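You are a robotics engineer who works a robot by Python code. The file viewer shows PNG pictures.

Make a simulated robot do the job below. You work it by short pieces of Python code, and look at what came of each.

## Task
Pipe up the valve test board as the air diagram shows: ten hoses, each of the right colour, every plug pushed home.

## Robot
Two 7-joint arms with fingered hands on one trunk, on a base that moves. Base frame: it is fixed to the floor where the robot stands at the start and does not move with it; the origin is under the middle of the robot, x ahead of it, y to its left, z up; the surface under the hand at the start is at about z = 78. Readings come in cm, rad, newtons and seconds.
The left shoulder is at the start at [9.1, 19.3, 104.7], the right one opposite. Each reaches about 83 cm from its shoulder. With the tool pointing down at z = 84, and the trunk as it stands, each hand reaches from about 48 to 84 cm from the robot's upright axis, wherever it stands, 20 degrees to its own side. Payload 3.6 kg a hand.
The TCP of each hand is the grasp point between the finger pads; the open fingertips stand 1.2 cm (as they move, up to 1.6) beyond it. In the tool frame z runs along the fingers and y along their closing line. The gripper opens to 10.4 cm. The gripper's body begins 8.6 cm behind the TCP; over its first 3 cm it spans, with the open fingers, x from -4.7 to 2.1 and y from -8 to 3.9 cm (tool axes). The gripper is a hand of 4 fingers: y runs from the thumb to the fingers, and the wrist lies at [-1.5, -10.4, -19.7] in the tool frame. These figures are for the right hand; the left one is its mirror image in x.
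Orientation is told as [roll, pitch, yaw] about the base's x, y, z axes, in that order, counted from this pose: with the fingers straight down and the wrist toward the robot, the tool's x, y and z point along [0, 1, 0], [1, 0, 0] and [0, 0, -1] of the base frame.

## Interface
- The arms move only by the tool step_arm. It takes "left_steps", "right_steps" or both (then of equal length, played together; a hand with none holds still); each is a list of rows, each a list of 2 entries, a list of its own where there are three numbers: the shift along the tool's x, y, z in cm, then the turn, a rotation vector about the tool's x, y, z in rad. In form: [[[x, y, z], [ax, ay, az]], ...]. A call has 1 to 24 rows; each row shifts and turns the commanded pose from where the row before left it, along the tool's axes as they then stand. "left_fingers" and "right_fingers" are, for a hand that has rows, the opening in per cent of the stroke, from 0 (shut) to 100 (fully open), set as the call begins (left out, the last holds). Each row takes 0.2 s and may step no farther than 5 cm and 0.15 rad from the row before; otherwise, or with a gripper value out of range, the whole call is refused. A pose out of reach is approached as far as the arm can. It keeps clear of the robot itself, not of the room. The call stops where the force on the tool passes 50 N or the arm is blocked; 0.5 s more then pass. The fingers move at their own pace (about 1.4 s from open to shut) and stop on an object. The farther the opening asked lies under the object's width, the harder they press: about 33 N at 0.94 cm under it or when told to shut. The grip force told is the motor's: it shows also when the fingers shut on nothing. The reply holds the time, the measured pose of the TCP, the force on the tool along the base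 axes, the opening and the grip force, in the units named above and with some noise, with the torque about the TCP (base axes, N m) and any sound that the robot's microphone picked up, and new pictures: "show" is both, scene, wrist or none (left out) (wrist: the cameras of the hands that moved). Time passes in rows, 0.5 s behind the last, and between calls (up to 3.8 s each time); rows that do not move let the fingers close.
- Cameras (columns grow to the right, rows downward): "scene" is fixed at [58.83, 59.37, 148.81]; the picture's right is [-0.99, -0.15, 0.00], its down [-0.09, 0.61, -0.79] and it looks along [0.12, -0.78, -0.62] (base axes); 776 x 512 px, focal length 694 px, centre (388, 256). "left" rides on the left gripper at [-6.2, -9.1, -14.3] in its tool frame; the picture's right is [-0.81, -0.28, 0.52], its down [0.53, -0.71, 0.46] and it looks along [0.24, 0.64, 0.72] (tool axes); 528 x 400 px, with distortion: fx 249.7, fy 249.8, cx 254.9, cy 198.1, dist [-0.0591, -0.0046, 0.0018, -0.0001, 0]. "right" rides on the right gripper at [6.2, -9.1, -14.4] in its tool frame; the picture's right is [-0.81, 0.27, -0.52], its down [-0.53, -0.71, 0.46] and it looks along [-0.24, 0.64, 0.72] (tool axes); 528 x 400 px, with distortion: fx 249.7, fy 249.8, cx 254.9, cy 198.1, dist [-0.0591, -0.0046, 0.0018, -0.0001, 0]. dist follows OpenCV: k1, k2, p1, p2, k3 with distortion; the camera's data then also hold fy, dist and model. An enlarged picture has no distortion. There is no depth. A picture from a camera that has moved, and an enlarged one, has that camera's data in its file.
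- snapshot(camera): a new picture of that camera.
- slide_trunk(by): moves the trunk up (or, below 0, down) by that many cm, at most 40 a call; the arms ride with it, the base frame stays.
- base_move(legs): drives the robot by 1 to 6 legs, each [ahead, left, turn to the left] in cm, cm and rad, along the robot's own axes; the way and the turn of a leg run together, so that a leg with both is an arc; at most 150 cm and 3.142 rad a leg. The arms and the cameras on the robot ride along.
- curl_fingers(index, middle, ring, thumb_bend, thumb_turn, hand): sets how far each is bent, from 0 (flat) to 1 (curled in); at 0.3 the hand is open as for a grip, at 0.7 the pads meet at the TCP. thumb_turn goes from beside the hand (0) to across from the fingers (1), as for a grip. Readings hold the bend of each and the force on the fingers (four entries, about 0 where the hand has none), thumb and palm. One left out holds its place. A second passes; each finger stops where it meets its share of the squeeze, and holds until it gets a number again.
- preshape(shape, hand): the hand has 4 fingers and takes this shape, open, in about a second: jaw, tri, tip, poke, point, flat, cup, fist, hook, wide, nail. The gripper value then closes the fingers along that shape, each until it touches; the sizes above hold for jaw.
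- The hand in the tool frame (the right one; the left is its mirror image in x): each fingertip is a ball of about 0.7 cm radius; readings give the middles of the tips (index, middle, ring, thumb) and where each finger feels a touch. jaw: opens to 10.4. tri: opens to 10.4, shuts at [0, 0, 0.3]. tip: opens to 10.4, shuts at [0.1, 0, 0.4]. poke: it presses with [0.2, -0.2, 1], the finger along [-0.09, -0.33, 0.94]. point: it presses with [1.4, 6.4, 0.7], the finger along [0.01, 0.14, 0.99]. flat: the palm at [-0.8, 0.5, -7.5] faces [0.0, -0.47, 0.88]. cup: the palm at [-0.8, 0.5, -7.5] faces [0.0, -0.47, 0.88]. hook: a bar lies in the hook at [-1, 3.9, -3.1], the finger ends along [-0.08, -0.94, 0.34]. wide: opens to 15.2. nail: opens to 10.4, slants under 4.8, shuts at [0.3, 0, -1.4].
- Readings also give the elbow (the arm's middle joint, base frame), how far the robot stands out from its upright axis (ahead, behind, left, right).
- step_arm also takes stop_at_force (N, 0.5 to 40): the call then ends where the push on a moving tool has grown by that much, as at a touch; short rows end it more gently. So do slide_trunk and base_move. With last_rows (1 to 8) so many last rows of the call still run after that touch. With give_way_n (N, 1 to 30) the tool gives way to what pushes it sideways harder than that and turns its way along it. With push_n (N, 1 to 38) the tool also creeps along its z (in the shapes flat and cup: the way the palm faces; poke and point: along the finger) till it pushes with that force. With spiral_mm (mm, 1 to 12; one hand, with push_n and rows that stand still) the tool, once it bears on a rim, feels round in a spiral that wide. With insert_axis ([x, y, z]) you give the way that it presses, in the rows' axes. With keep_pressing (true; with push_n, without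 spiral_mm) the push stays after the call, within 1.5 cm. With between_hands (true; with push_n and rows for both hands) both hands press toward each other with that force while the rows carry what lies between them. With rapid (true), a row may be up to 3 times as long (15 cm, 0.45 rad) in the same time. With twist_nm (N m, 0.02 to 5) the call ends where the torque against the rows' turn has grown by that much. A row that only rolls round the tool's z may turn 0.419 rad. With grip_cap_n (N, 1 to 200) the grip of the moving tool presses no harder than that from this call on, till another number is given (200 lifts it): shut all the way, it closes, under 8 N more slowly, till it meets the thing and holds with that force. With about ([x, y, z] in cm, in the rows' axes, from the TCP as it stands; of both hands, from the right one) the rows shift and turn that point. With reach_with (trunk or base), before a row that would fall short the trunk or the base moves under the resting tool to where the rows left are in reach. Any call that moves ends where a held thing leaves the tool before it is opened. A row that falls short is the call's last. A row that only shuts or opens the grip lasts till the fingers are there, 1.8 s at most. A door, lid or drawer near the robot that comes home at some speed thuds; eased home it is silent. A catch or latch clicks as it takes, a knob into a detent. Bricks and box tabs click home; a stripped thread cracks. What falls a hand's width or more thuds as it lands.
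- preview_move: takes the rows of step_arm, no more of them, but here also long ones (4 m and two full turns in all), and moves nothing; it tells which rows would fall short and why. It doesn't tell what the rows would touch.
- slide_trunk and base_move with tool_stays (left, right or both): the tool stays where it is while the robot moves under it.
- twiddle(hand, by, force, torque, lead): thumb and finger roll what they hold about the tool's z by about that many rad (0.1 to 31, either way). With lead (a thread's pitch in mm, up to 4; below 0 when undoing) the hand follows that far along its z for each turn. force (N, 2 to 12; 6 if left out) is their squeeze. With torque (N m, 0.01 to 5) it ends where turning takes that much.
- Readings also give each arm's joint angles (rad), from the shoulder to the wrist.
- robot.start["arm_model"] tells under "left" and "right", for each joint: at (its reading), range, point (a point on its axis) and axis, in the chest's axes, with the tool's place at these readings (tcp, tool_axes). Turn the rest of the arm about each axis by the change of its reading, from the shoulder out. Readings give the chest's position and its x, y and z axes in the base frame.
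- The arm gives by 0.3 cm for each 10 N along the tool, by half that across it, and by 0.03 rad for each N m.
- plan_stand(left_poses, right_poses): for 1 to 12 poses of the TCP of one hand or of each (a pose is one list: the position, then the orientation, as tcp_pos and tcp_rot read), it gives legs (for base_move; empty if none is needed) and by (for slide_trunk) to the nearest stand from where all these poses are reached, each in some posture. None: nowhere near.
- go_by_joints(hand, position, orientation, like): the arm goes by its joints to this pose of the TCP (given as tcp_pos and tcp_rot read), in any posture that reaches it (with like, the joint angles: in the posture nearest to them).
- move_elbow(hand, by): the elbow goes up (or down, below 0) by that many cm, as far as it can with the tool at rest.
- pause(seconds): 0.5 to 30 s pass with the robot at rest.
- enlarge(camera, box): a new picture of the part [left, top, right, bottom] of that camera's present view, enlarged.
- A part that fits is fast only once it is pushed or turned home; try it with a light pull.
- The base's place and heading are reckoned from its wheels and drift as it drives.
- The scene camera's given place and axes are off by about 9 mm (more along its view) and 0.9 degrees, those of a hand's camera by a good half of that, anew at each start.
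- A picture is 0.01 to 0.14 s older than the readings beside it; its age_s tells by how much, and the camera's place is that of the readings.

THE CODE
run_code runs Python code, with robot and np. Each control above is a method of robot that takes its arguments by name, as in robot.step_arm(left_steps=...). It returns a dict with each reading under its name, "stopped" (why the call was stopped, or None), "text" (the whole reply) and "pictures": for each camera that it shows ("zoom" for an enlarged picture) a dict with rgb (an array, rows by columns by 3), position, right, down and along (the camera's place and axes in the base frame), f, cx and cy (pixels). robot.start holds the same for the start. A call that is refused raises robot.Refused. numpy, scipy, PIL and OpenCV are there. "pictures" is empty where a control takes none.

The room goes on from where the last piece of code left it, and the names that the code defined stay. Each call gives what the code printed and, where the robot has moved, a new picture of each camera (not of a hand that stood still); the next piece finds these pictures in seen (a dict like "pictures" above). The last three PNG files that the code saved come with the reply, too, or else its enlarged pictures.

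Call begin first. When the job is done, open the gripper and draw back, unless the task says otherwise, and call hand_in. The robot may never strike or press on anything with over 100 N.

Request:
begin()

```text
The code runs in /workdir/runs/start0.
t: 0.0
left_tcp_pos: [56.22, 0.65, 104.49]
left_tcp_rot: [0.0, -0.001, 0.001]
left_force: [-0.8, 0.5, -0.5]
left_moment: [-0.03, 0.04, 0.01]
left_grip_width: 10.37
left_grasp_force: 0.0
left_shape: jaw
left_bend: [0.3, 0.3, 0.3, 0.3, 0.97]
left_finger forces: [0.0, 0.1, 0.0, 0.1, 0.1, 0.1]
left_fingertips: [[-0.66, 5.84, 0.3], [1.14, 5.92, 0.41], [2.82, 5.95, 0.02], [-0.01, -5.92, 0.24]]
left_joint angles: [2.192, 0.236, -0.913, 1.653, 0.918, -2.011, 1.052]
left_elbow: [39.92, 24.33, 106.53]
right_tcp_pos: [42.8, -39.25, 106.35]
right_tcp_rot: [0.0, 0.0, -0.001]
right_force: [1.3, 0.4, -0.6]
right_moment: [-0.01, 0.01, 0.01]
right_grip_width: 10.36
right_grasp_force: 0.0
right_shape: jaw
right_bend: [0.3, 0.3, 0.3, 0.3, 0.97]
right_finger forces: [0.1, 0.0, 0.0, 0.1, 0.0, 0.0]
right_fingertips: [[0.61, 5.78, 0.29], [-1.12, 5.85, 0.36], [-2.7, 5.92, 0.01], [-0.01, -5.88, 0.24]]
right_joint angles: [1.096, 2.046, -0.08, 1.962, 1.932, -1.168, 0.339]
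right_elbow: [5.22, -47.14, 118.46]
trunk travel left (down, up): [-27.5, 26.1]
robot x, y, heading: [-0.06, -0.14, -0.006]
stands out: [63.8, 28.8, 31.3, 54.4]
chest position: [7.56, 0.03, 105.77]
chest axes: [[0.8142, 0.0, -0.5806], [0.0, 1.0, 0.0], [0.5806, 0.0, 0.8142]]
at 0 s; pictures: scene, right, left
```

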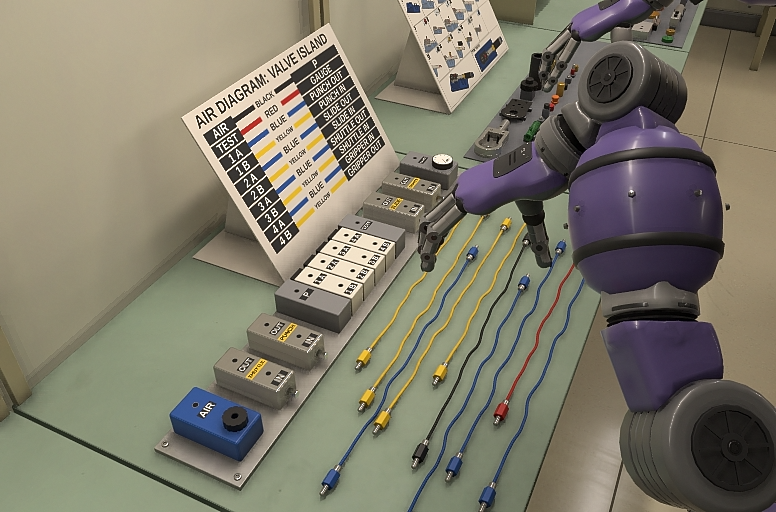

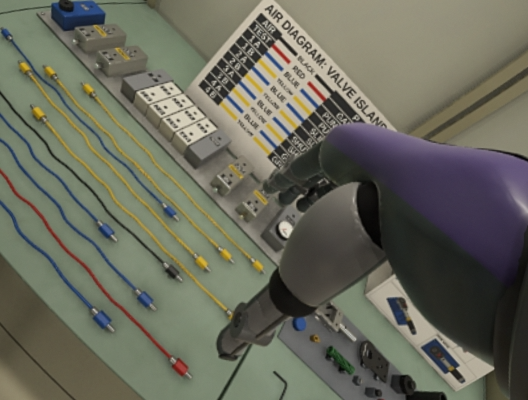

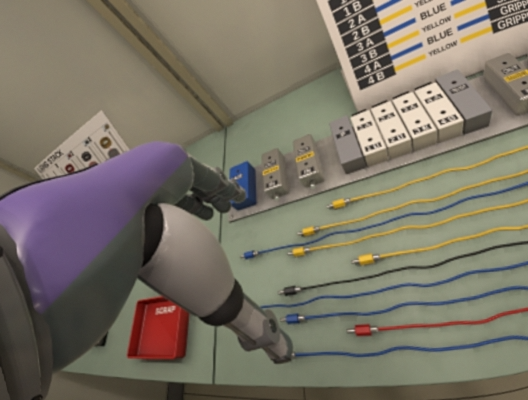

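```python
import numpy as np, cv2
from PIL import Image
print(robot.start.keys())
print(robot.start['arm_model'])
for k,p in robot.start['pictures'].items(): print(k,{a:b for a,b in p.items() if a!='rgb'})
r=robot.enlarge(camera='scene',box=[170,10,410,290])
print(r['text'])
r=robot.enlarge(camera='scene',box=[260,130,480,350])
r=robot.enlarge(camera='scene',box=[140,290,360,500])
```

```text
dict_keys(['stopped', 'text', 't', 'left_tcp_pos', 'left_tcp_rot', 'left_force', 'left_moment', 'left_grip_width', 'left_grasp_force', 'left_shape', 'left_bend', 'left_finger forces', 'left_fingertips', 'left_joint angles', 'left_elbow', 'right_tcp_pos', 'right_tcp_rot', 'right_force', 'right_moment', 'right_grip_width', 'right_grasp_force', 'right_shape', 'right_bend', 'right_finger forces', 'right_fingertips', 'right_joint angles', 'right_elbow', 'trunk travel left (down, up)', 'robot x, y, heading', 'stands out', 'chest position', 'chest axes', 'pictures', 'arm_model'])
{'left': {'at': [2.19301, 0.2351, -0.91316, 1.653, 0.91752, -2.0101, 1.05261], 'range': [[-1.15192, 2.96706], [-0.40143, 2.56563], [-2.56563, 2.56563], [0.03491, 2.51327], [-2.86234, 2.86234], [-2.00713, 2.00713], [-3.00197, 3.00197]], 'point': [[2.0, 12.46, 0.0], [2.0, 19.26, 0.0], [9.4, 21.44, 5.3], [26.06, 24.28, 19.44], [25.81, 17.53, 26.36], [20.51, 2.13, 37.23], [25.75, 2.13, 35.58]], 'axis': [[0.0, -1.0, 0.0], [-0.5828, 0.0, 0.8126], [-0.7903, -0.2329, -0.5668], [0.5769, -0.5944, -0.5602], [0.2706, 0.7862, -0.5555], [-0.2613, -0.4954, -0.8284], [-0.9537, -0.0001, 0.3009]], 'slides': [False, False, False, False, False, False, False], 'tcp': [40.46, 0.63, 27.24], 'tool_axes': [[-0.0001, 1.0, -0.0001], [0.8142, 0.0001, 0.5806], [0.5806, 0.0, -0.8142]]}, 'right': {'at': [1.09554, 2.04518, -0.08011, 1.96158, 1.93243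, -1.16815, 0.33877], 'range': [[-1.15192, 2.96706], [-0.40143, 2.56563], [-2.56563, 2.56563], [0.03491, 2.51327], [-2.86234, 2.86234], [-2.00713, 2.00713], [-3.00197, 3.00197]], 'point': [[2.0, -12.46, 0.0], [2.0, -19.26, 0.0], [-1.8, -27.59, 1.96], [-9.16, -47.12, 9.01], [-3.82, -46.75, 17.06], [8.61, -40.78, 30.96], [13.86, -40.78, 29.31]], 'axis': [[0.0, -1.0, 0.0], [-0.4576, 0.0, -0.8892], [-0.4062, -0.8896, 0.209], [-0.7518, 0.4553, 0.477], [0.635, 0.3051, 0.7097], [0.0998, -0.9434, 0.3162], [0.9536, -0.0001, -0.301]], 'slides': [False, False, False, False, False, False, False], 'tcp': [28.57, -39.28, 20.96], 'tool_axes': [[0.0003, 1.0, 0.0007], [0.8143, -0.0006, 0.5804], [0.5804, 0.0004, -0.8143]]}}
scene {'position': array([ 58.83,  59.37, 148.81]), 'right': array([-0.9893, -0.1459,  0.    ]), 'down': array([-0.0898,  0.6091, -0.788 ]), 'along': array([ 0.115 , -0.7796, -0.6156]), 'f': 693.7, 'cx': 388.0, 'cy': 256.0, 'age_s': 0.121}
right {'position': array([ 33.9 , -33.15, 120.7 ]), 'right': array([ 0.2757, -0.8107,  0.5165]), 'down': array([-0.7137, -0.5326, -0.4551]), 'along': array([ 0.644 , -0.2431, -0.7254]), 'f': 249.7, 'cx': 254.9, 'cy': 198.1, 'fy': 249.8, 'dist': array([-0.0591, -0.0046,  0.0018, -0.0001,  0.    ]), 'model': 'radial', 'age_s': 0.126}
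left {'position': array([ 47.12,  -5.52, 118.83]), 'right': array([-0.2769, -0.8101, -0.5167]), 'down': array([-0.7133,  0.5336, -0.4544]), 'along': array([ 0.6438,  0.2428, -0.7256]), 'f': 249.7, 'cx': 254.9, 'cy': 198.1, 'fy': 249.8, 'dist': array([-0.0591, -0.0046,  0.0018, -0.0001,  0.    ]), 'model': 'radial', 'age_s': 0.111}
1.83 times; it has an f, cx and cy of its own
at 0 s; pictures: 002_zoom.png, 003_zoom.png, 004_zoom.png
```

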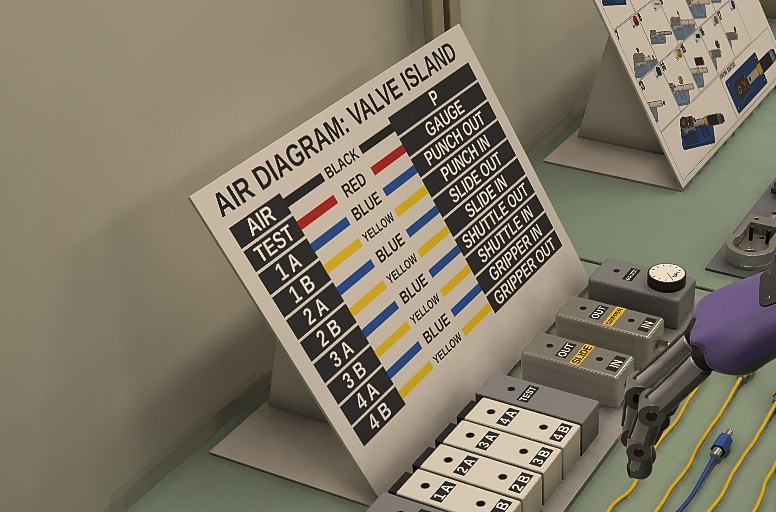

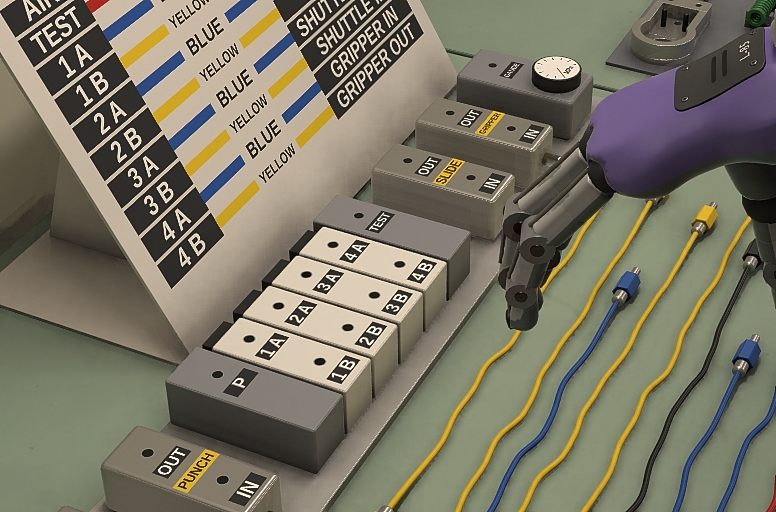

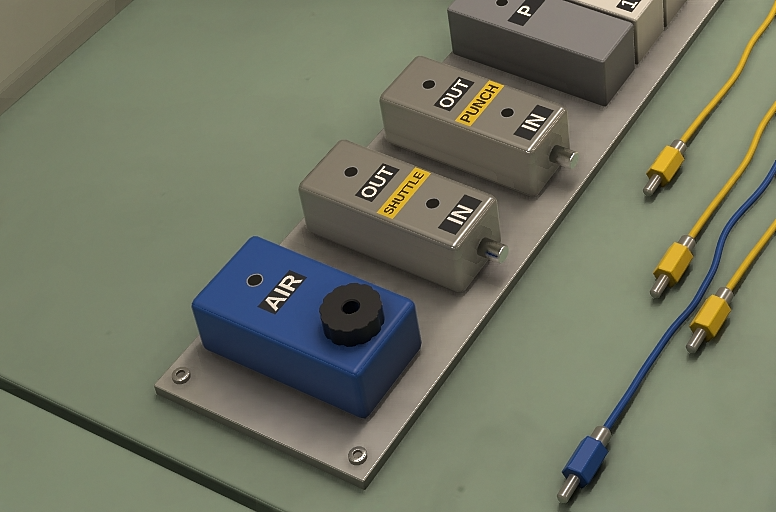

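```python
r=robot.enlarge(camera='scene',box=[200,50,400,260])
r=robot.enlarge(camera='scene',box=[310,330,530,512])
r=robot.enlarge(camera='scene',box=[420,190,600,340])
```

```text
at 0 s; pictures: 005_zoom.png, 006_zoom.png, 007_zoom.png
```

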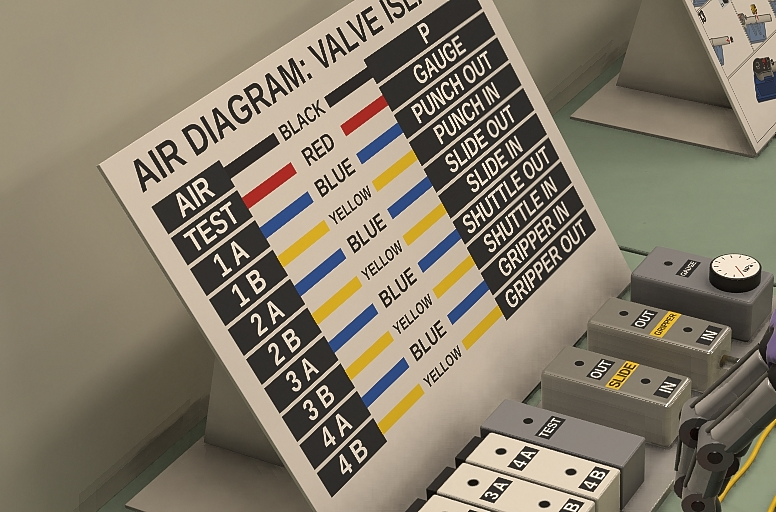

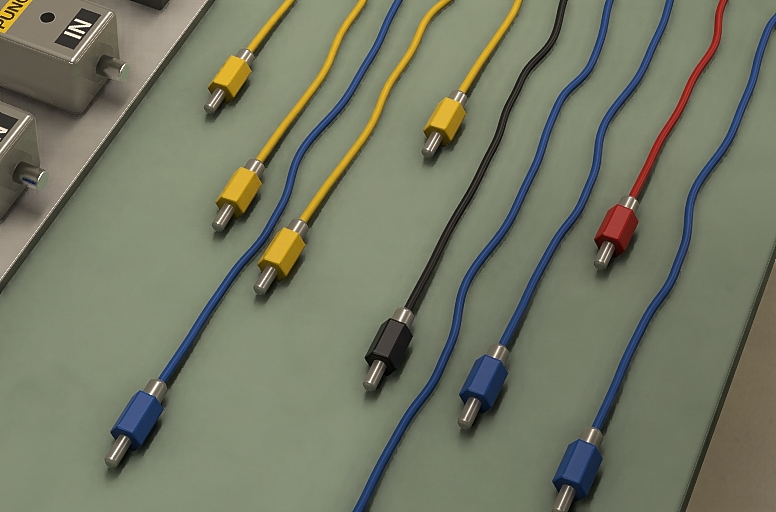

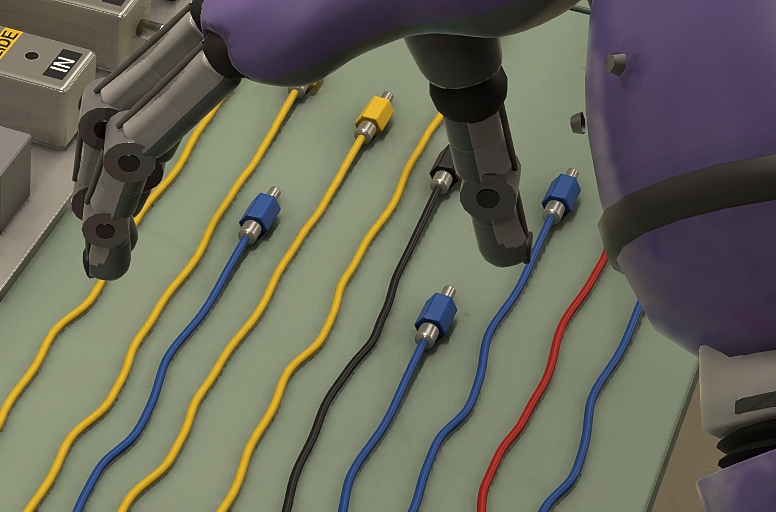

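```python
open('/workdir/lib.py','w').write('''
import numpy as np, cv2
from scipy.spatial.transform import Rotation as Rot
R0=np.array([[0,1,0],[1,0,0],[0,0,-1]],float).T
def rpy2R(r): return Rot.from_euler('xyz',r).as_matrix()@R0
def R2rpy(R): return Rot.from_matrix(R@R0.T).as_euler('xyz')
def camR(p): return np.array([p['right'],p['down'],p['along']],float).T
def camK(p): return np.array([[p['f'],0,p['cx']],[0,p.get('fy',p['f']),p['cy']],[0,0,1]],float)
def ray(p,uv):
    d=p.get('dist',None)
    if d is None: d=np.zeros(5)
    n=cv2.undistortPoints(np.array([[uv]],float),camK(p),np.array(d,float))[0,0]
    v=camR(p)@np.array([n[0],n[1],1.0]); return np.array(p['position'],float),v/np.linalg.norm(v)
def onz(p,uv,z):
    o,v=ray(p,uv); return o+v*(z-o[2])/v[2]
def proj(p,X):
    X=np.atleast_2d(np.array(X,float))
    c=(X-np.array(p['position']))@camR(p)
    d=p.get('dist',None)
    if d is None: d=np.zeros(5)
    uv=cv2.projectPoints(c.reshape(-1,1,3),np.zeros(3),np.zeros(3),camK(p),np.array(d,float))[0].reshape(-1,2)
    return uv if len(uv)>1 else uv[0]
def tri(obs):
    A=np.zeros((3,3));b=np.zeros(3)
    rs=[ray(p,uv) for p,uv in obs]
    for o,v in rs:
        M=np.eye(3)-np.outer(v,v);A+=M;b+=M@o
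    X=np.linalg.solve(A,b)
    return X,[float(np.linalg.norm(np.cross(X-o,v))) for o,v in rs]
''')
exec(open('/workdir/lib.py').read())
np.set_printoptions(precision=2,suppress=True,linewidth=160)
S=robot.start['pictures']
sc=S['scene'];L=S['left'];Rr=S['right']
for n,uv in dict(y1=(365,358),y2=(367,398),y3=(382,422),b1=(330,480),y4=(441,373),k=(420,452),b2=(454,465),r=(502,411),b3=(488,497),b1e=(473,253),y3e=(506,223),b4e=(524,283),b2e=(560,247)).items():
    print(n,onz(sc,uv,78.7))
print(tri([(sc,(365,358)),(L,(338,204)),(Rr,(88,90))]))
print(tri([(sc,(330,480)),(L,(250,254)),(Rr,(7,35))]))
print(tri([(sc,(502,411)),(L,(362,330))]))
print('AIR',tri([(sc,(195,404)),(L,(239,170))]))
print('board corners',onz(sc,(155,450),79),onz(sc,(241,489),79))
for n,uv in dict(AIR=(195,404),shO=(234,360),shI=(268,373),P=(297,290),TEST=(358,222)).items(): print(n,onz(sc,uv,82))
```

```text
y1 [71.73 -6.31 78.7 ]
y2 [70.25  0.67 78.7 ]
y3 [67.73  4.22 78.7 ]
b1 [72.43 13.38 78.7 ]
y4 [61.1  -5.07 78.7 ]
k [62.51  8.   78.7 ]
b2 [58.32  9.24 78.7 ]
r [52.84  0.26 78.7 ]
b3 [54.19 12.94 78.7 ]
b1e [ 58.16 -32.26  78.7 ]
y3e [ 52.89 -41.7   78.7 ]
b4e [ 49.89 -25.74  78.7 ]
b2e [ 43.88 -36.02  78.7 ]
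(array([71.25, -6.18, 78.5 ]), [0.5374195482989298, 0.38339131423623324, 0.2412790286516146])
(array([71.81, 13.48, 78.46]), [0.6603585135854901, 0.4901719672275272, 0.4091644464520812])
(array([52.24,  0.24, 78.49]), [0.6003001172496462, 0.6003001172496265])
AIR (array([90.08,  7.84, 82.1 ]), [0.34785123557182057, 0.34785123557183917])
board corners [94.08 12.58 79.  ] [82.18 16.22 79.  ]
AIR [90.46  7.45 82.  ]
shO [88.07 -0.35 82.  ]
shI [83.02  1.21 82.  ]
P [ 83.38 -15.24  82.  ]
TEST [ 77.61 -33.63  82.  ]
at 0 s; pictures: none, as the robot has not moved
```

```python
import time,datetime
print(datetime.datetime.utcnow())
print('edge',onz(sc,(528,511),78),onz(sc,(600,300),78))
Z=[[0,0,0],[0,0,0]]
ims=[]
for sh in ['tip','nail']:
    r=robot.preshape(shape=sh,hand='left')
    print(sh,r['left_fingertips'],r['left_bend'],r['left_grip_width'])
    for g in [40,25,13]:
        r=robot.step_arm(left_steps=[Z],left_fingers=g)
        print(sh,g,r['left_fingertips'],r['left_bend'],r['left_grip_width'])
    a=robot.enlarge(camera='scene',box=[400,130,620,290])['pictures']['zoom']['rgb']
    b=robot.snapshot(camera='left')['pictures']['left']['rgb']
    Image.fromarray(np.hstack([a,cv2.resize(b,(676,512))])).save(f'shape_{sh}.png')
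print(r['text'])
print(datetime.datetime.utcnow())
```

```text
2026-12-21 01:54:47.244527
edge [49.63 13.6  78.  ] [ 38.29 -24.2   78.  ]
tip [[-0.11, 5.83, 0.31], [0.9, -0.46, -4.23], [2.53, -0.68, -5.1], [-0.01, -5.92, 0.24]] [0.31, 0.9, 0.93, 0.3, 0.97] 10.34
tip 40 [[-0.07, 2.78, 0.38], [0.89, -0.44, -4.75], [2.49, -0.66, -5.45], [-0.04, -2.78, 0.26]] [0.54, 0.93, 0.95, 0.54, 1.0] 4.23
tip 25 [[-0.03, 1.89, 0.43], [0.89, -0.44, -4.75], [2.56, -0.77, -5.59], [-0.01, -1.86, 0.33]] [0.61, 0.93, 0.95, 0.62, 1.0] 2.42
tip 13 [[-0.09, 1.32, 0.41], [0.89, -0.44, -4.75], [2.56, -0.77, -5.59], [0.01, -1.17, 0.29]] [0.65, 0.93, 0.95, 0.67, 1.0] 1.09
nail [[0.01, 5.78, 0.19], [0.89, -0.44, -4.75], [2.56, -0.77, -5.59], [0.0, -5.84, 0.2]] [0.31, 0.93, 0.95, 0.33, 0.98] 9.31
nail 40 [[-0.16, 2.8, -1.4], [0.89, -0.44, -4.75], [2.56, -0.77, -5.59], [-0.07, -2.99, -1.38]] [0.64, 0.93, 0.95, 0.4, 1.0] 4.25
nail 25 [[-0.29, 1.72, -1.58], [0.95, -0.46, -4.77], [2.56, -0.77, -5.59], [-0.19, -1.99, -1.57]] [0.72, 0.94, 0.96, 0.5, 1.0] 2.46
nail 13 [[-0.33, 1.29, -1.36], [0.95, -0.46, -4.77], [2.45, -0.74, -5.55], [-0.17, -1.38, -1.45]] [0.74, 0.93, 0.95, 0.5, 1.0] 1.36
t: 10.5
left_tcp_pos: [56.22, 0.65, 104.48]
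left_tcp_rot: [0.0, -0.001, 0.001]
left_force: [0.4, -0.1, -0.1]
left_mean force: [0.18, -0.09, -0.04]
left_moment: [-0.02, 0.0, -0.01]
left_grip_width: 1.36
left_grasp_force: 0.1
left_shape: nail
left_bend: [0.74, 0.93, 0.95, 0.5, 1.0]
left_finger forces: [0.0, 0.0, 0.0, 0.0, 0.0, 0.1]
left_fingertips: [[-0.33, 1.29, -1.36], [0.95, -0.46, -4.77], [2.45, -0.74, -5.55], [-0.17, -1.38, -1.45]]
left_joint angles: [2.192, 0.236, -0.913, 1.653, 0.918, -2.011, 1.052]
left_elbow: [39.92, 24.33, 106.53]
right_tcp_pos: [42.8, -39.25, 106.35]
right_tcp_rot: [0.0, 0.0, -0.001]
right_force: [-0.3, -0.4, 1.2]
right_mean force: [0.03, 0.2, -0.03]
right_moment: [-0.01, -0.02, 0.02]
right_grip_width: 10.36
right_grasp_force: 0.1
right_shape: jaw
right_bend: [0.3, 0.3, 0.3, 0.3, 0.97]
right_finger forces: [0.0, 0.1, 0.1, 0.0, 0.0, 0.1]
right_fingertips: [[0.61, 5.78, 0.29], [-1.12, 5.85, 0.36], [-2.7, 5.92, 0.01], [-0.01, -5.88, 0.24]]
right_joint angles: [1.096, 2.046, -0.08, 1.962, 1.932, -1.168, 0.339]
right_elbow: [5.22, -47.14, 118.46]
left joints allow a turn about the tool's z of: [2.094, -1.571]
trunk travel left (down, up): [-27.5, 26.1]
robot x, y, heading: [-0.06, -0.14, -0.006]
stands out: [62.0, 28.8, 31.3, 54.4]
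chest position: [7.56, 0.03, 105.77]
chest axes: [[0.8142, 0.0, -0.5806], [0.0, 1.0, 0.0], [0.5806, 0.0, 0.8142]]
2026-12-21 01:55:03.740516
at 11 s; pictures: scene, left, shape_tip.png, shape_nail.png
```

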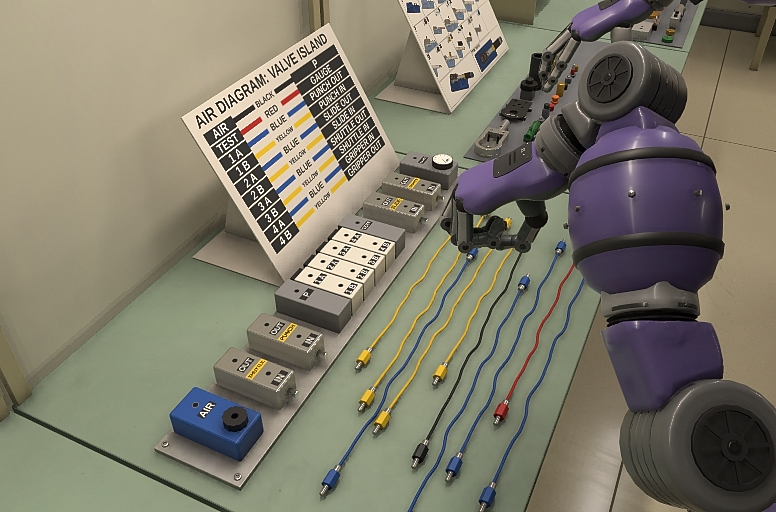

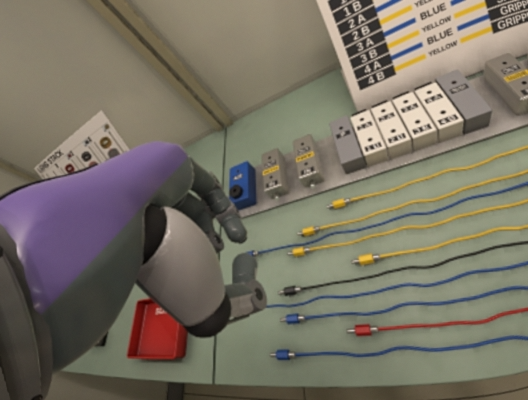

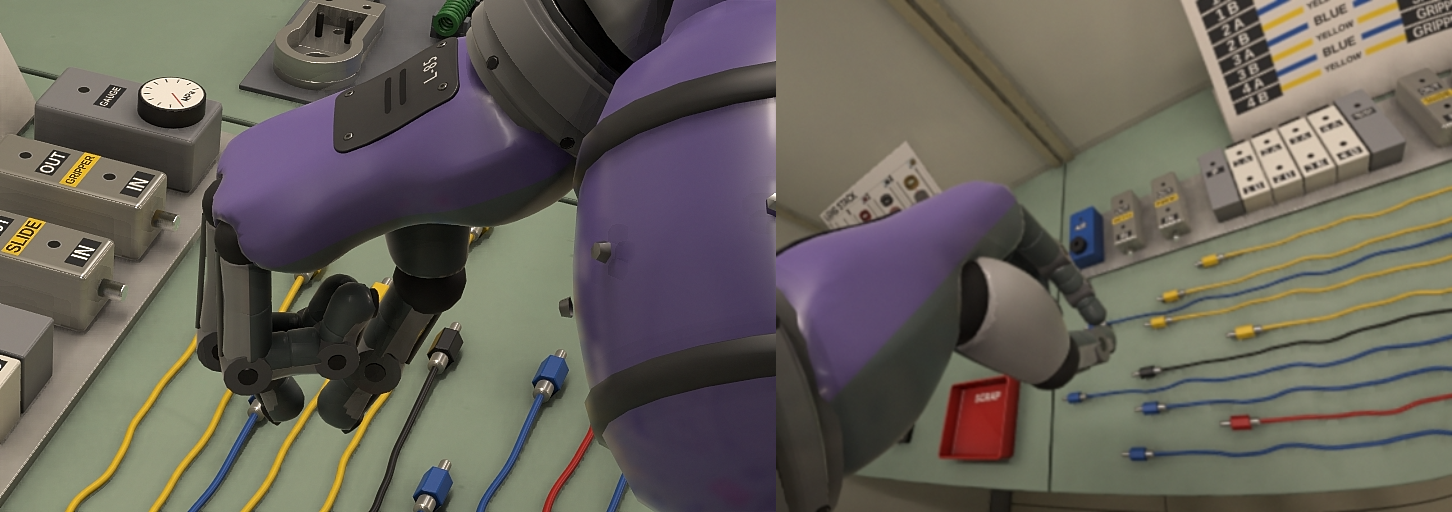

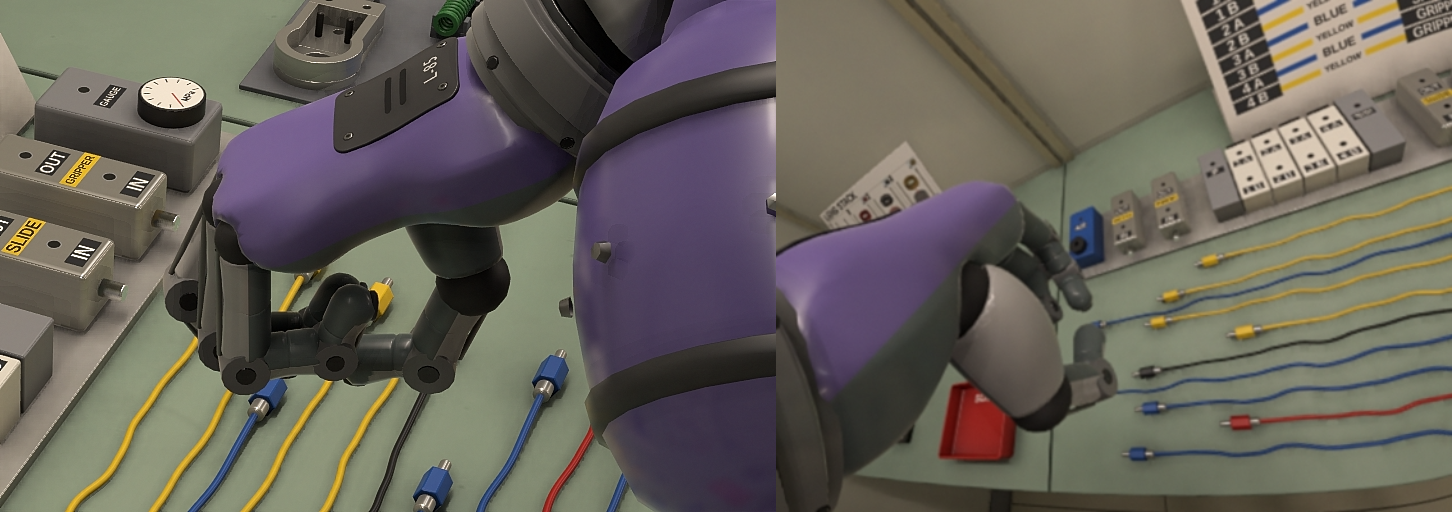

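```python
open('/workdir/lib.py','a').write('''
from scipy.optimize import least_squares
AM=robot.start['arm_model']
def fk_chest(h,q,full=False):
    m=AM[h];R=np.eye(3);t=np.zeros(3);pts=[]
    for i in range(7):
        ax=np.array(m['axis'][i]);ax=ax/np.linalg.norm(ax);p=np.array(m['point'][i])
        pts.append(R@p+t)
        Ri=cv2.Rodrigues(ax*(q[i]-m['at'][i]))[0]
        t=t+R@(p-Ri@p);R=R@Ri
    P=R@np.array(m['tcp'])+t;Rt=R@np.array(m['tool_axes']).T
    return (P,Rt,np.array(pts)) if full else (P,Rt)
def chest(r): return np.array(r['chest position']),np.array(r['chest axes']).T
def fk(h,q,ch):
    P,R,pts=fk_chest(h,q,True);return ch[0]+ch[1]@P,ch[1]@R,ch[0]+pts@ch[1].T
''')
exec(open('/workdir/lib.py').read())
r=robot.preshape(shape='tip',hand='left');r=robot.preshape(shape='tip',hand='right')
for h in ['left','right']:
    P,R,pts=fk(h,r[h+'_joint angles'],chest(r));print(P,R2rpy(R),pts)
for by in [8,8,8]:
    r=robot.slide_trunk(by=by)
    print(r['stopped'],r['chest position'],r['chest axes'],r['left_tcp_pos'],r['left_tcp_rot'],r['right_tcp_pos'],r['trunk travel left (down, up)'],r['stands out'])
```

```text
[ 56.32   0.72 104.4 ] [0. 0. 0.] [[  9.19  12.49 104.61]
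 [  9.19  19.29 104.61]
 [ 18.29  21.48 104.62]
 [ 40.06  24.34 106.44]
 [ 43.89  17.59 112.21]
 [ 45.91   2.2  124.14]
 [ 49.21   2.2  119.75]]
[ 42.98 -39.26 106.28] [-0. -0. -0.] [[  9.19 -12.43 104.61]
 [  9.19 -19.23 104.61]
 [  7.23 -27.56 108.42]
 [  5.32 -47.08 118.44]
 [ 14.34 -46.71 121.9 ]
 [ 32.53 -40.73 126.  ]
 [ 35.85 -40.74 121.61]]
None [6.18, -0.03, 113.25] [[0.8538, 0.0, -0.5205], [0.0, 1.0, 0.0], [0.5205, 0.0, 0.8538]] [56.3, 0.7, 112.42] [0.0, 0.001, 0.001] [42.87, -39.29, 114.31] [-35.5, 18.1] [62.8, 27.2, 30.5, 56.0]
None [4.38, 0.0, 121.25] [[0.9072, 0.0001, -0.4208], [0.0, 1.0, 0.0001], [0.4208, -0.0001, 0.9072]] [56.3, 0.6, 120.57] [0.0, 0.001, 0.001] [43.01, -39.34, 122.16] [-43.5, 10.1] [62.8, 26.0, 29.2, 55.9]
None [0.34, 0.05, 129.79] [[0.9776, 0.0001, -0.2103], [-0.0001, 1.0, 0.0001], [0.2103, -0.0001, 0.9776]] [56.39, 0.73, 128.31] [-0.002, 0.003, 0.001] [43.06, -39.24, 130.0] [-51.5, 2.1] [62.9, 26.0, 26.0, 54.5]
at 17 s; pictures: scene, right, left
```

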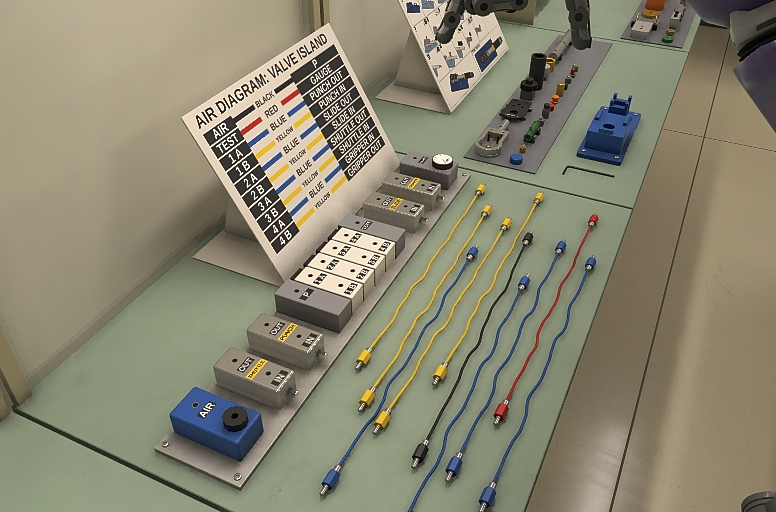

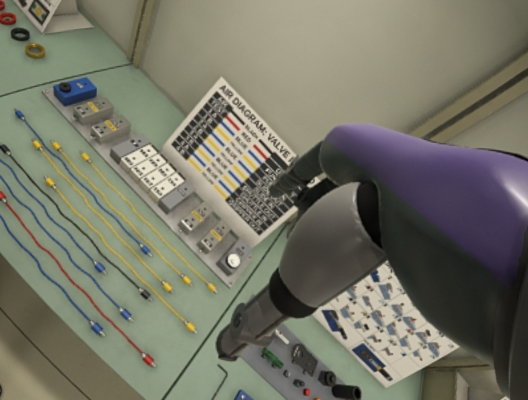

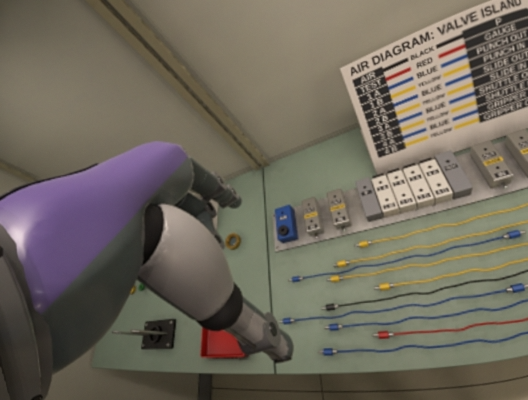

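```python
r=robot.enlarge(camera='left',box=[335,20,528,175])
def hires(cam,box,k=4):
    # mosaic of enlarged tiles -> returns list of pictures
    return robot.enlarge(camera=cam,box=[int(b) for b in box])['pictures']['zoom']
zA=hires('scene',[170,305,330,440]); zB=hires('scene',[280,150,460,310])
print({k:v for k,v in zA.items() if k!='rgb'},zA['rgb'].shape)
print({k:v for k,v in zB.items() if k!='rgb'})
ref_scene=seen['scene']
```

```text
{'position': array([ 58.83,  59.37, 148.81]), 'right': array([-0.99, -0.15,  0.  ]), 'down': array([-0.09,  0.61, -0.79]), 'along': array([ 0.12, -0.78, -0.62]), 'f': 2631.0, 'cx': 911.4, 'cy': -185.8, 'age_s': 0.127} (512, 776, 3)
{'position': array([ 58.83,  59.37, 148.81]), 'right': array([-0.99, -0.15,  0.  ]), 'down': array([-0.09,  0.61, -0.79]), 'along': array([ 0.12, -0.78, -0.62]), 'f': 2219.9, 'cx': 445.6, 'cy': 339.2, 'age_s': 0.115}
at 20 s; pictures: 027_zoom.png, 028_zoom.png, 029_zoom.png
```

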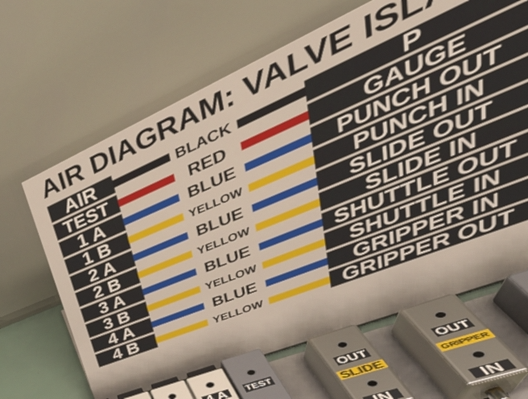

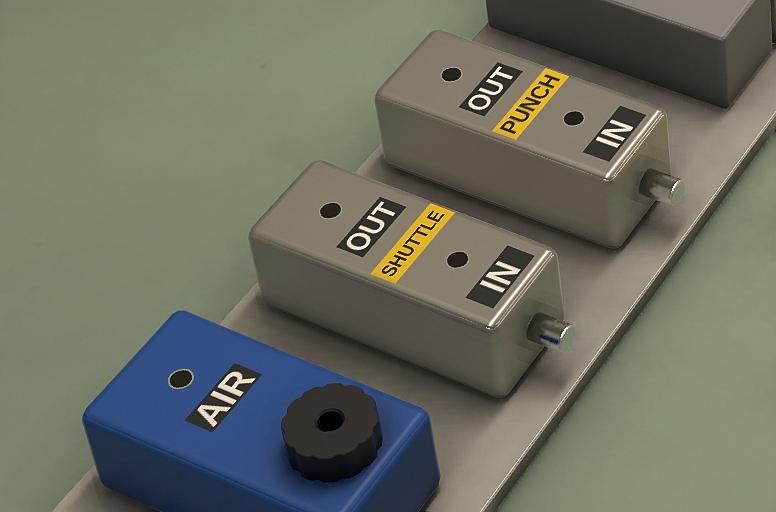

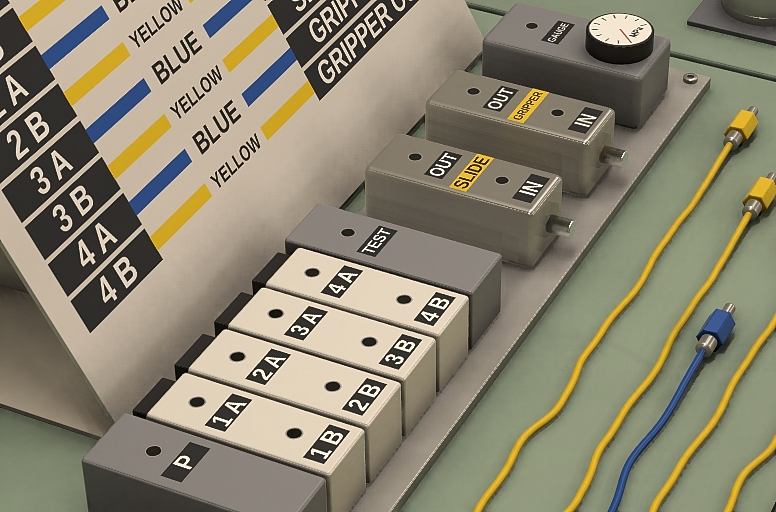

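```python
pxA=dict(AIR=(181,379),SHUTTLE_OUT=(330,210.5),SHUTTLE_IN=(457.5,259.5),PUNCH_OUT=(451.5,74.5),PUNCH_IN=(573.5,118.5))
pxB={'P':(153.5,451),'1A':(197,402),'1B':(294,433),'2A':(237,357),'2B':(333,386.5),'3A':(275.5,314),'3B':(369.5,342),'4A':(312,272.5),'4B':(404,299.5),'TEST':(347.5,232.5),'SLIDE_OUT':(414.5,157),'SLIDE_IN':(502.5,180.5),'GRIPPER_OUT':(473,91),'GRIPPER_IN':(557.5,113),'GAUGE':(531.5,26)}
ang=-0.297
U=np.array([np.cos(ang),np.sin(ang),0]);V=np.array([-np.sin(ang),np.cos(ang),0])
port0={}
for z,px in ((zA,pxA),(zB,pxB)):
    for n,uv in px.items():
        X=onz(z,uv,82);port0[n]=X;print(n,X,round(X@U,2),round(X@V,2))
ends=dict(y1=[(365,358),(481,189)],y2=[(367,398),(486,211)],b1=[(330,480),(473,253)],y3=[(382,422),(506,223)],y4=[(441,373),(539,198)],k=[(420,452),(528,238)],b4=[(524,283)],b2=[(454,465),(560,247)],r=[(502,411),(593,220)],b3=[(488,497),(591,263)])
for n,l in ends.items():
    print(n,[(round(onz(sc,uv,78.6)@U,1),round(onz(sc,uv,78.6)@V,1)) for uv in l])
print('edge',onz(sc,(528,511),78)@U,onz(sc,(632,208),78)@U,onz(sc,(632,208),78)@V)
```

```text
AIR [90.36  7.58 82.  ] 84.19 33.69
SHUTTLE_OUT [87.95 -0.28 82.  ] 84.19 25.47
SHUTTLE_IN [82.96  1.27 82.  ] 78.95 25.49
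PUNCH_OUT [85.71 -7.47 82.  ] 84.14 17.94
PUNCH_IN [80.73 -5.9  82.  ] 78.92 17.99
P [ 83.37 -15.03  82.  ] 84.11 10.03
1A [ 82.21 -18.77  82.  ] 84.1 6.12
1B [ 77.24 -17.22  82.  ] 78.89 6.14
2A [ 81.09 -22.38  82.  ] 84.09 2.33
2B [ 76.08 -20.84  82.  ] 78.85 2.34
3A [ 79.96 -26.02  82.  ] 84.07 -1.48
3B [ 74.95 -24.48  82.  ] 78.83 -1.47
4A [ 78.83 -29.7   82.  ] 84.07 -5.33
4B [ 73.84 -28.13  82.  ] 78.84 -5.29
TEST [ 77.68 -33.43  82.  ] 84.06 -9.23
SLIDE_OUT [ 75.35 -40.99  82.  ] 84.05 -17.14
SLIDE_IN [ 70.31 -39.41  82.  ] 78.76 -17.11
GRIPPER_OUT [ 73.12 -48.22  82.  ] 84.03 -24.71
GRIPPER_IN [ 68.1  -46.59  82.  ] 78.76 -24.62
GAUGE [ 70.67 -56.02  82.  ] 83.97 -32.88
y1 [(np.float64(70.5), np.float64(14.9)), (np.float64(70.4), np.float64(-33.1))]
y2 [(np.float64(67.0), np.float64(21.1)), (np.float64(67.2), np.float64(-26.6))]
b1 [(np.float64(65.4), np.float64(33.9)), (np.float64(65.1), np.float64(-14.0))]
y3 [(np.float64(63.6), np.float64(23.8)), (np.float64(62.8), np.float64(-24.5))]
y4 [(np.float64(59.9), np.float64(12.9)), (np.float64(59.8), np.float64(-34.8))]
k [(np.float64(57.5), np.float64(25.9)), (np.float64(58.1), np.float64(-21.9))]
b4 [(np.float64(55.3), np.float64(-10.1))]
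b2 [(np.float64(53.1), np.float64(25.8)), (np.float64(52.5), np.float64(-21.7))]
r [(np.float64(50.5), np.float64(15.6)), (np.float64(49.2), np.float64(-32.0))]
b3 [(np.float64(48.0), np.float64(28.2)), (np.float64(46.9), np.float64(-19.7))]
edge 43.4733192725235 43.76022350712524 -39.74805373344812
at 20 s; pictures: none, as the robot has not moved
```

```python
open('/workdir/lib.py','a').write('''
def unit(v): v=np.array(v,float);return v/np.linalg.norm(v)
def Rz(a): return Rot.from_euler('z',a).as_matrix()
def Rx(a): return Rot.from_euler('x',a).as_matrix()
def Ry(a): return Rot.from_euler('y',a).as_matrix()
def jac(h,q):
    m=AM[h];R=np.eye(3);t=np.zeros(3);pts=[];axs=[]
    for i in range(7):
        ax=np.array(m['axis'][i]);ax=ax/np.linalg.norm(ax);p=np.array(m['point'][i])
        pts.append(R@p+t);axs.append(R@ax)
        Ri=cv2.Rodrigues(ax*(q[i]-m['at'][i]))[0]
        t=t+R@(p-Ri@p);R=R@Ri
    P=R@np.array(m['tcp'])+t;Rt=R@np.array(m['tool_axes']).T
    pts=np.array(pts);axs=np.array(axs)
    return P,Rt,np.vstack([np.cross(axs,P-pts).T,30*axs.T]),pts
def ik(h,P,R,ch,q0,it=60,center=0.3):
    Pc=ch[1].T@(P-ch[0]);Rc=ch[1].T@R
    rg=np.array(AM[h]['range']);mid=rg.mean(1);half=(rg[:,1]-rg[:,0])/2
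    q=np.array(q0,float)
    for k in range(it):
        p,r,J,pts=jac(h,q)
        e=np.r_[Pc-p,30*cv2.Rodrigues(Rc@r.T)[0].ravel()]
        Ji=J.T@np.linalg.inv(J@J.T+4*np.eye(6))
        s=(q-mid)/half
        dq=Ji@e
        if k<it-10: dq=dq-(np.eye(7)-Ji@J)@(center*s**5)
        n=np.abs(dq).max()
        if n>0.4: dq*=0.4/n
        q=np.clip(q+dq,rg[:,0],rg[:,1])
    return q,np.linalg.norm(e),np.minimum(q-rg[:,0],rg[:,1]-q).min()
''')
exec(open('/workdir/lib.py').read())
def chest_at(z,u,v):
    zs=[105.77,113.25,121.25,129.79];xs=[7.56,6.18,4.38,0.34];ps=np.arcsin([.5806,.5205,.4208,.2103])
    return np.array([u+np.interp(z,zs,xs),v,z]),Ry(np.interp(z,zs,ps))
seeds=[[1.096,2.046,-0.08,1.962,1.932,-1.168,0.339],[2.192,0.236,-0.913,1.653,0.918,-2.011,1.052],[1,0.6,-0.3,1.3,0.8,-0.8,0.3],[1,0.6,0.0,1.3,-0.8,0.8,0.3],[1.3,0.8,-1,1.0,1.5,-0.5,-0.5]]
def best(h,P,R,ch):
    o=[ik(h,P,R,ch,s) for s in seeds]
    o=[x for x in o if x[1]<0.3]
    if not o: return None
    return max(o,key=lambda x:x[2])
t=time.time()
d=np.deg2rad
for z in [105.77,113.25,121.25]:
  ch=chest_at(z,12,0)
  print('z',z)
  for name,P,R in [
    ('A pick L-end far',(70,15,78.7),Rx(d(45))@R0),('A pick L-end near',(48,28,78.7),Rx(d(45))@R0),('A pick L-end mid',(60,0,78.7),Rx(d(45))@R0),
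    ('B pick R-end far',(70,-33,78.7),Rx(d(-45))@R0),('B pick R-end near',(48,-20,78.7),Rx(d(-45))@R0),
    ('A ins yaw0',(84,0,83),Rx(d(-45))@R0),('A ins yaw45',(84,0,83),Rz(d(45))@Rx(d(-45))@R0),('A ins yaw90',(84,0,83),Rz(d(90))@Rx(d(-45))@R0),
    ('A ins yaw45 L',(84,30,83),Rz(d(45))@Rx(d(-45))@R0),('A ins yaw45 R',(84,-30,83),Rz(d(45))@Rx(d(-45))@R0),
    ('B ins yaw0',(84,0,83),Rx(d(45))@R0),('B ins yaw-45',(84,0,83),Rz(d(-45))@Rx(d(45))@R0),('B ins yaw0 R',(84,-30,83),Rx(d(45))@R0)]:
    b=best('right',np.array(P,float),R,ch)
    print('  ',name,None if b is None else (b[0],round(b[2],2),fk('right',b[0],ch)[2][3]))
print(time.time()-t)
```

```text
z 105.77
   A pick L-end far (array([ 1.45,  0.23, -1.03,  1.66,  0.49, -0.96,  1.44]), np.float64(0.64), array([ 44.99, -24.09,  84.8 ]))
   A pick L-end near (array([ 1.12, -0.13, -1.3 ,  1.95, -0.13, -1.41,  1.71]), np.float64(0.28), array([ 36.45, -12.58,  78.07]))
   A pick L-end mid (array([ 1.13,  0.74, -0.83,  2.24,  0.58, -0.98,  1.43]), np.float64(0.27), array([ 34.8 , -38.81,  84.26]))
   B pick R-end far (array([ 1.81,  0.91, -1.43,  1.89,  0.34, -1.65,  0.7 ]), np.float64(0.36), array([ 41.13, -42.19,  96.98]))
   B pick R-end near None
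   A ins yaw0 None
   A ins yaw45 (array([ 1.87,  0.18, -1.29,  1.3 ,  0.35, -1.21,  0.11]), np.float64(0.58), array([ 51.08, -21.99,  95.63]))
   A ins yaw90 (array([ 1.81,  0.4 , -1.14,  1.31,  1.18, -0.76, -1.06]), np.float64(0.81), array([ 49.22, -29.08,  94.62]))
   A ins yaw45 L None
   A ins yaw45 R (array([ 1.82,  0.89, -1.22,  1.51,  0.71, -0.82, -0.23]), np.float64(1.0), array([ 41.87, -41.72,  97.58]))
   B ins yaw0 (array([ 1.79,  0.43, -1.12,  1.17,  1.28, -0.7 ,  0.85]), np.float64(0.83), array([ 48.81, -29.96,  94.38]))
   B ins yaw-45 (array([ 1.48,  0.15, -0.76,  1.47,  0.01, -1.31,  1.82]), np.float64(0.55), array([ 46.18, -21.81,  85.88]))
   B ins yaw0 R (array([ 1.74,  0.6 , -0.47,  0.61,  1.55, -1.18, -0.12]), np.float64(0.57), array([ 46.08, -35.9 ,  95.38]))
z 113.25
   A pick L-end far (array([ 1.29,  0.2 , -1.06,  1.46,  0.45, -0.75,  1.37]), np.float64(0.6), array([ 41.95, -22.95,  90.26]))
   A pick L-end near (array([ 0.9 , -0.08, -1.27,  1.79, -0.22, -1.15,  1.67]), np.float64(0.33), array([ 31.4 , -14.12,  83.52]))
   A pick L-end mid (array([ 0.93,  0.69, -0.85,  2.04,  0.51, -0.78,  1.31]), np.float64(0.47), array([ 31.28, -37.34,  89.29]))
   B pick R-end far (array([ 0.99,  0.5 , -0.51,  1.71, -0.26, -1.5 ,  0.15]), np.float64(0.5), array([ 34.28, -33.01,  88.01]))
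   B pick R-end near (array([ 0.24, -0.05, -0.48,  2.36, -1.03, -1.52, -0.15]), np.float64(0.15), array([ 12.89, -16.46,  81.79]))
   A ins yaw0 None
   A ins yaw45 (array([ 1.68,  0.12, -1.3 ,  1.12,  0.23, -1.04,  0.14]), np.float64(0.52), array([ 48.57, -20.11,  99.62]))
   A ins yaw90 (array([ 1.76,  0.37, -1.39,  1.12, -1.77,  0.5 ,  1.96]), np.float64(0.77), array([ 48.27, -27.77, 102.02]))
   A ins yaw45 L None
   A ins yaw45 R (array([ 1.66,  0.81, -1.29,  1.35,  0.59, -0.65, -0.16]), np.float64(1.16), array([ 41.36, -39.89, 102.43]))
   B ins yaw0 (array([ 1.63,  0.33, -1.11,  0.93,  1.4 , -0.59,  0.58]), np.float64(0.73), array([ 47.32, -26.82,  99.08]))
   B ins yaw-45 (array([ 1.32,  0.1 , -0.75,  1.29, -0.1 , -1.09,  1.84]), np.float64(0.5), array([ 43.14, -20.37,  91.23]))
   B ins yaw0 R None
z 121.25
   A pick L-end far (array([ 1.16,  0.12, -1.14,  1.12,  0.49, -0.47,  1.29]), np.float64(0.52), array([ 39.99, -20.38,  97.92]))
   A pick L-end near (array([ 0.72, -0.07, -1.23,  1.53, -0.3 , -0.86,  1.7 ]), np.float64(0.33), array([ 27.73, -14.23,  90.98]))
   A pick L-end mid (array([ 0.83,  0.63, -0.97,  1.76,  0.47, -0.52,  1.27]), np.float64(0.76), array([ 29.89, -35.7 ,  96.43]))
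   B pick R-end far (array([ 0.86,  0.41, -0.53,  1.42, -0.37, -1.27,  0.27]), np.float64(0.74), array([ 32.52, -30.39,  94.86]))
   B pick R-end near (array([ 0.14,  0.05, -0.47,  2.09, -0.98, -1.41,  0.13]), np.float64(0.42), array([ 11.73, -19.57,  89.75]))
   A ins yaw0 None
   A ins yaw45 (array([ 1.48, -0.03, -1.31,  0.74,  0.11, -0.76,  0.19]), np.float64(0.37), array([ 45.53, -15.55, 105.54]))
   A ins yaw90 (array([ 1.53,  0.19, -1.35,  0.73, -1.39,  0.42,  1.41]), np.float64(0.59), array([ 46.21, -22.35, 106.71]))
   A ins yaw45 L None
   A ins yaw45 R (array([ 1.35,  0.62, -1.08,  1.05,  0.51, -0.49, -0.34]), np.float64(1.01), array([ 40.31, -35.28, 105.05]))
   B ins yaw0 None
   B ins yaw-45 (array([ 1.19,  0.01, -0.74,  0.95, -0.22, -0.81,  1.93]), np.float64(0.41), array([ 41.11, -17.65,  99.09]))
   B ins yaw0 R None
10.255965948104858
at 20 s; pictures: none, as the robot has not moved
```

```python
r=robot.base_move(legs=[[0,0,-0.291],[12,0,0]])
print(r['text'])
```

```text
t: 24.4
left_tcp_pos: [65.92, -18.75, 128.66]
left_tcp_rot: [-0.001, -0.001, -0.285]
left_force: [-0.1, 0.4, 0.3]
left_moment: [-0.02, 0.03, 0.02]
left_grip_width: 9.54
left_grasp_force: 0.1
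left_shape: tip
left_bend: [0.32, 0.93, 0.95, 0.34, 0.97]
left_finger forces: [0.0, 0.0, 0.0, 0.1, 0.0, 0.0]
left_fingertips: [[0.07, 5.61, 0.29], [0.94, -0.37, -4.72], [2.45, -0.74, -5.55], [-0.03, -5.92, 0.17]]
left_joint angles: [1.672, 0.049, -0.681, 1.349, 0.552, -1.96, 0.71]
left_elbow: [49.44, 5.34, 128.2]
right_tcp_pos: [41.89, -53.15, 130.27]
right_tcp_rot: [0.002, 0.0, -0.284]
right_force: [0.6, -0.5, -0.1]
right_moment: [-0.01, -0.03, -0.02]
right_grip_width: 9.77
right_grasp_force: 0.2
right_shape: tip
right_bend: [0.31, 0.93, 0.95, 0.3, 0.97]
right_finger forces: [0.0, 0.0, 0.0, 0.0, 0.0, 0.1]
right_fingertips: [[-0.04, 5.78, 0.23], [-0.98, -0.39, -4.74], [-2.47, -0.72, -5.4], [0.02, -6.01, 0.21]]
right_joint angles: [0.19, 1.991, 0.342, 1.77, 1.845, -1.162, 0.353]
right_elbow: [3.32, -50.18, 142.74]
trunk travel left (down, up): [-51.5, 2.1]
robot x, y, heading: [11.85, -3.36, -0.289]
stands out: [62.7, 26.0, 26.0, 54.5]
chest position: [11.86, -3.57, 129.76]
chest axes: [[0.9387, -0.275, -0.2081], [0.2811, 0.9597, 0.0], [0.1997, -0.0585, 0.9781]]
at 24 s; pictures: scene, right, left
```

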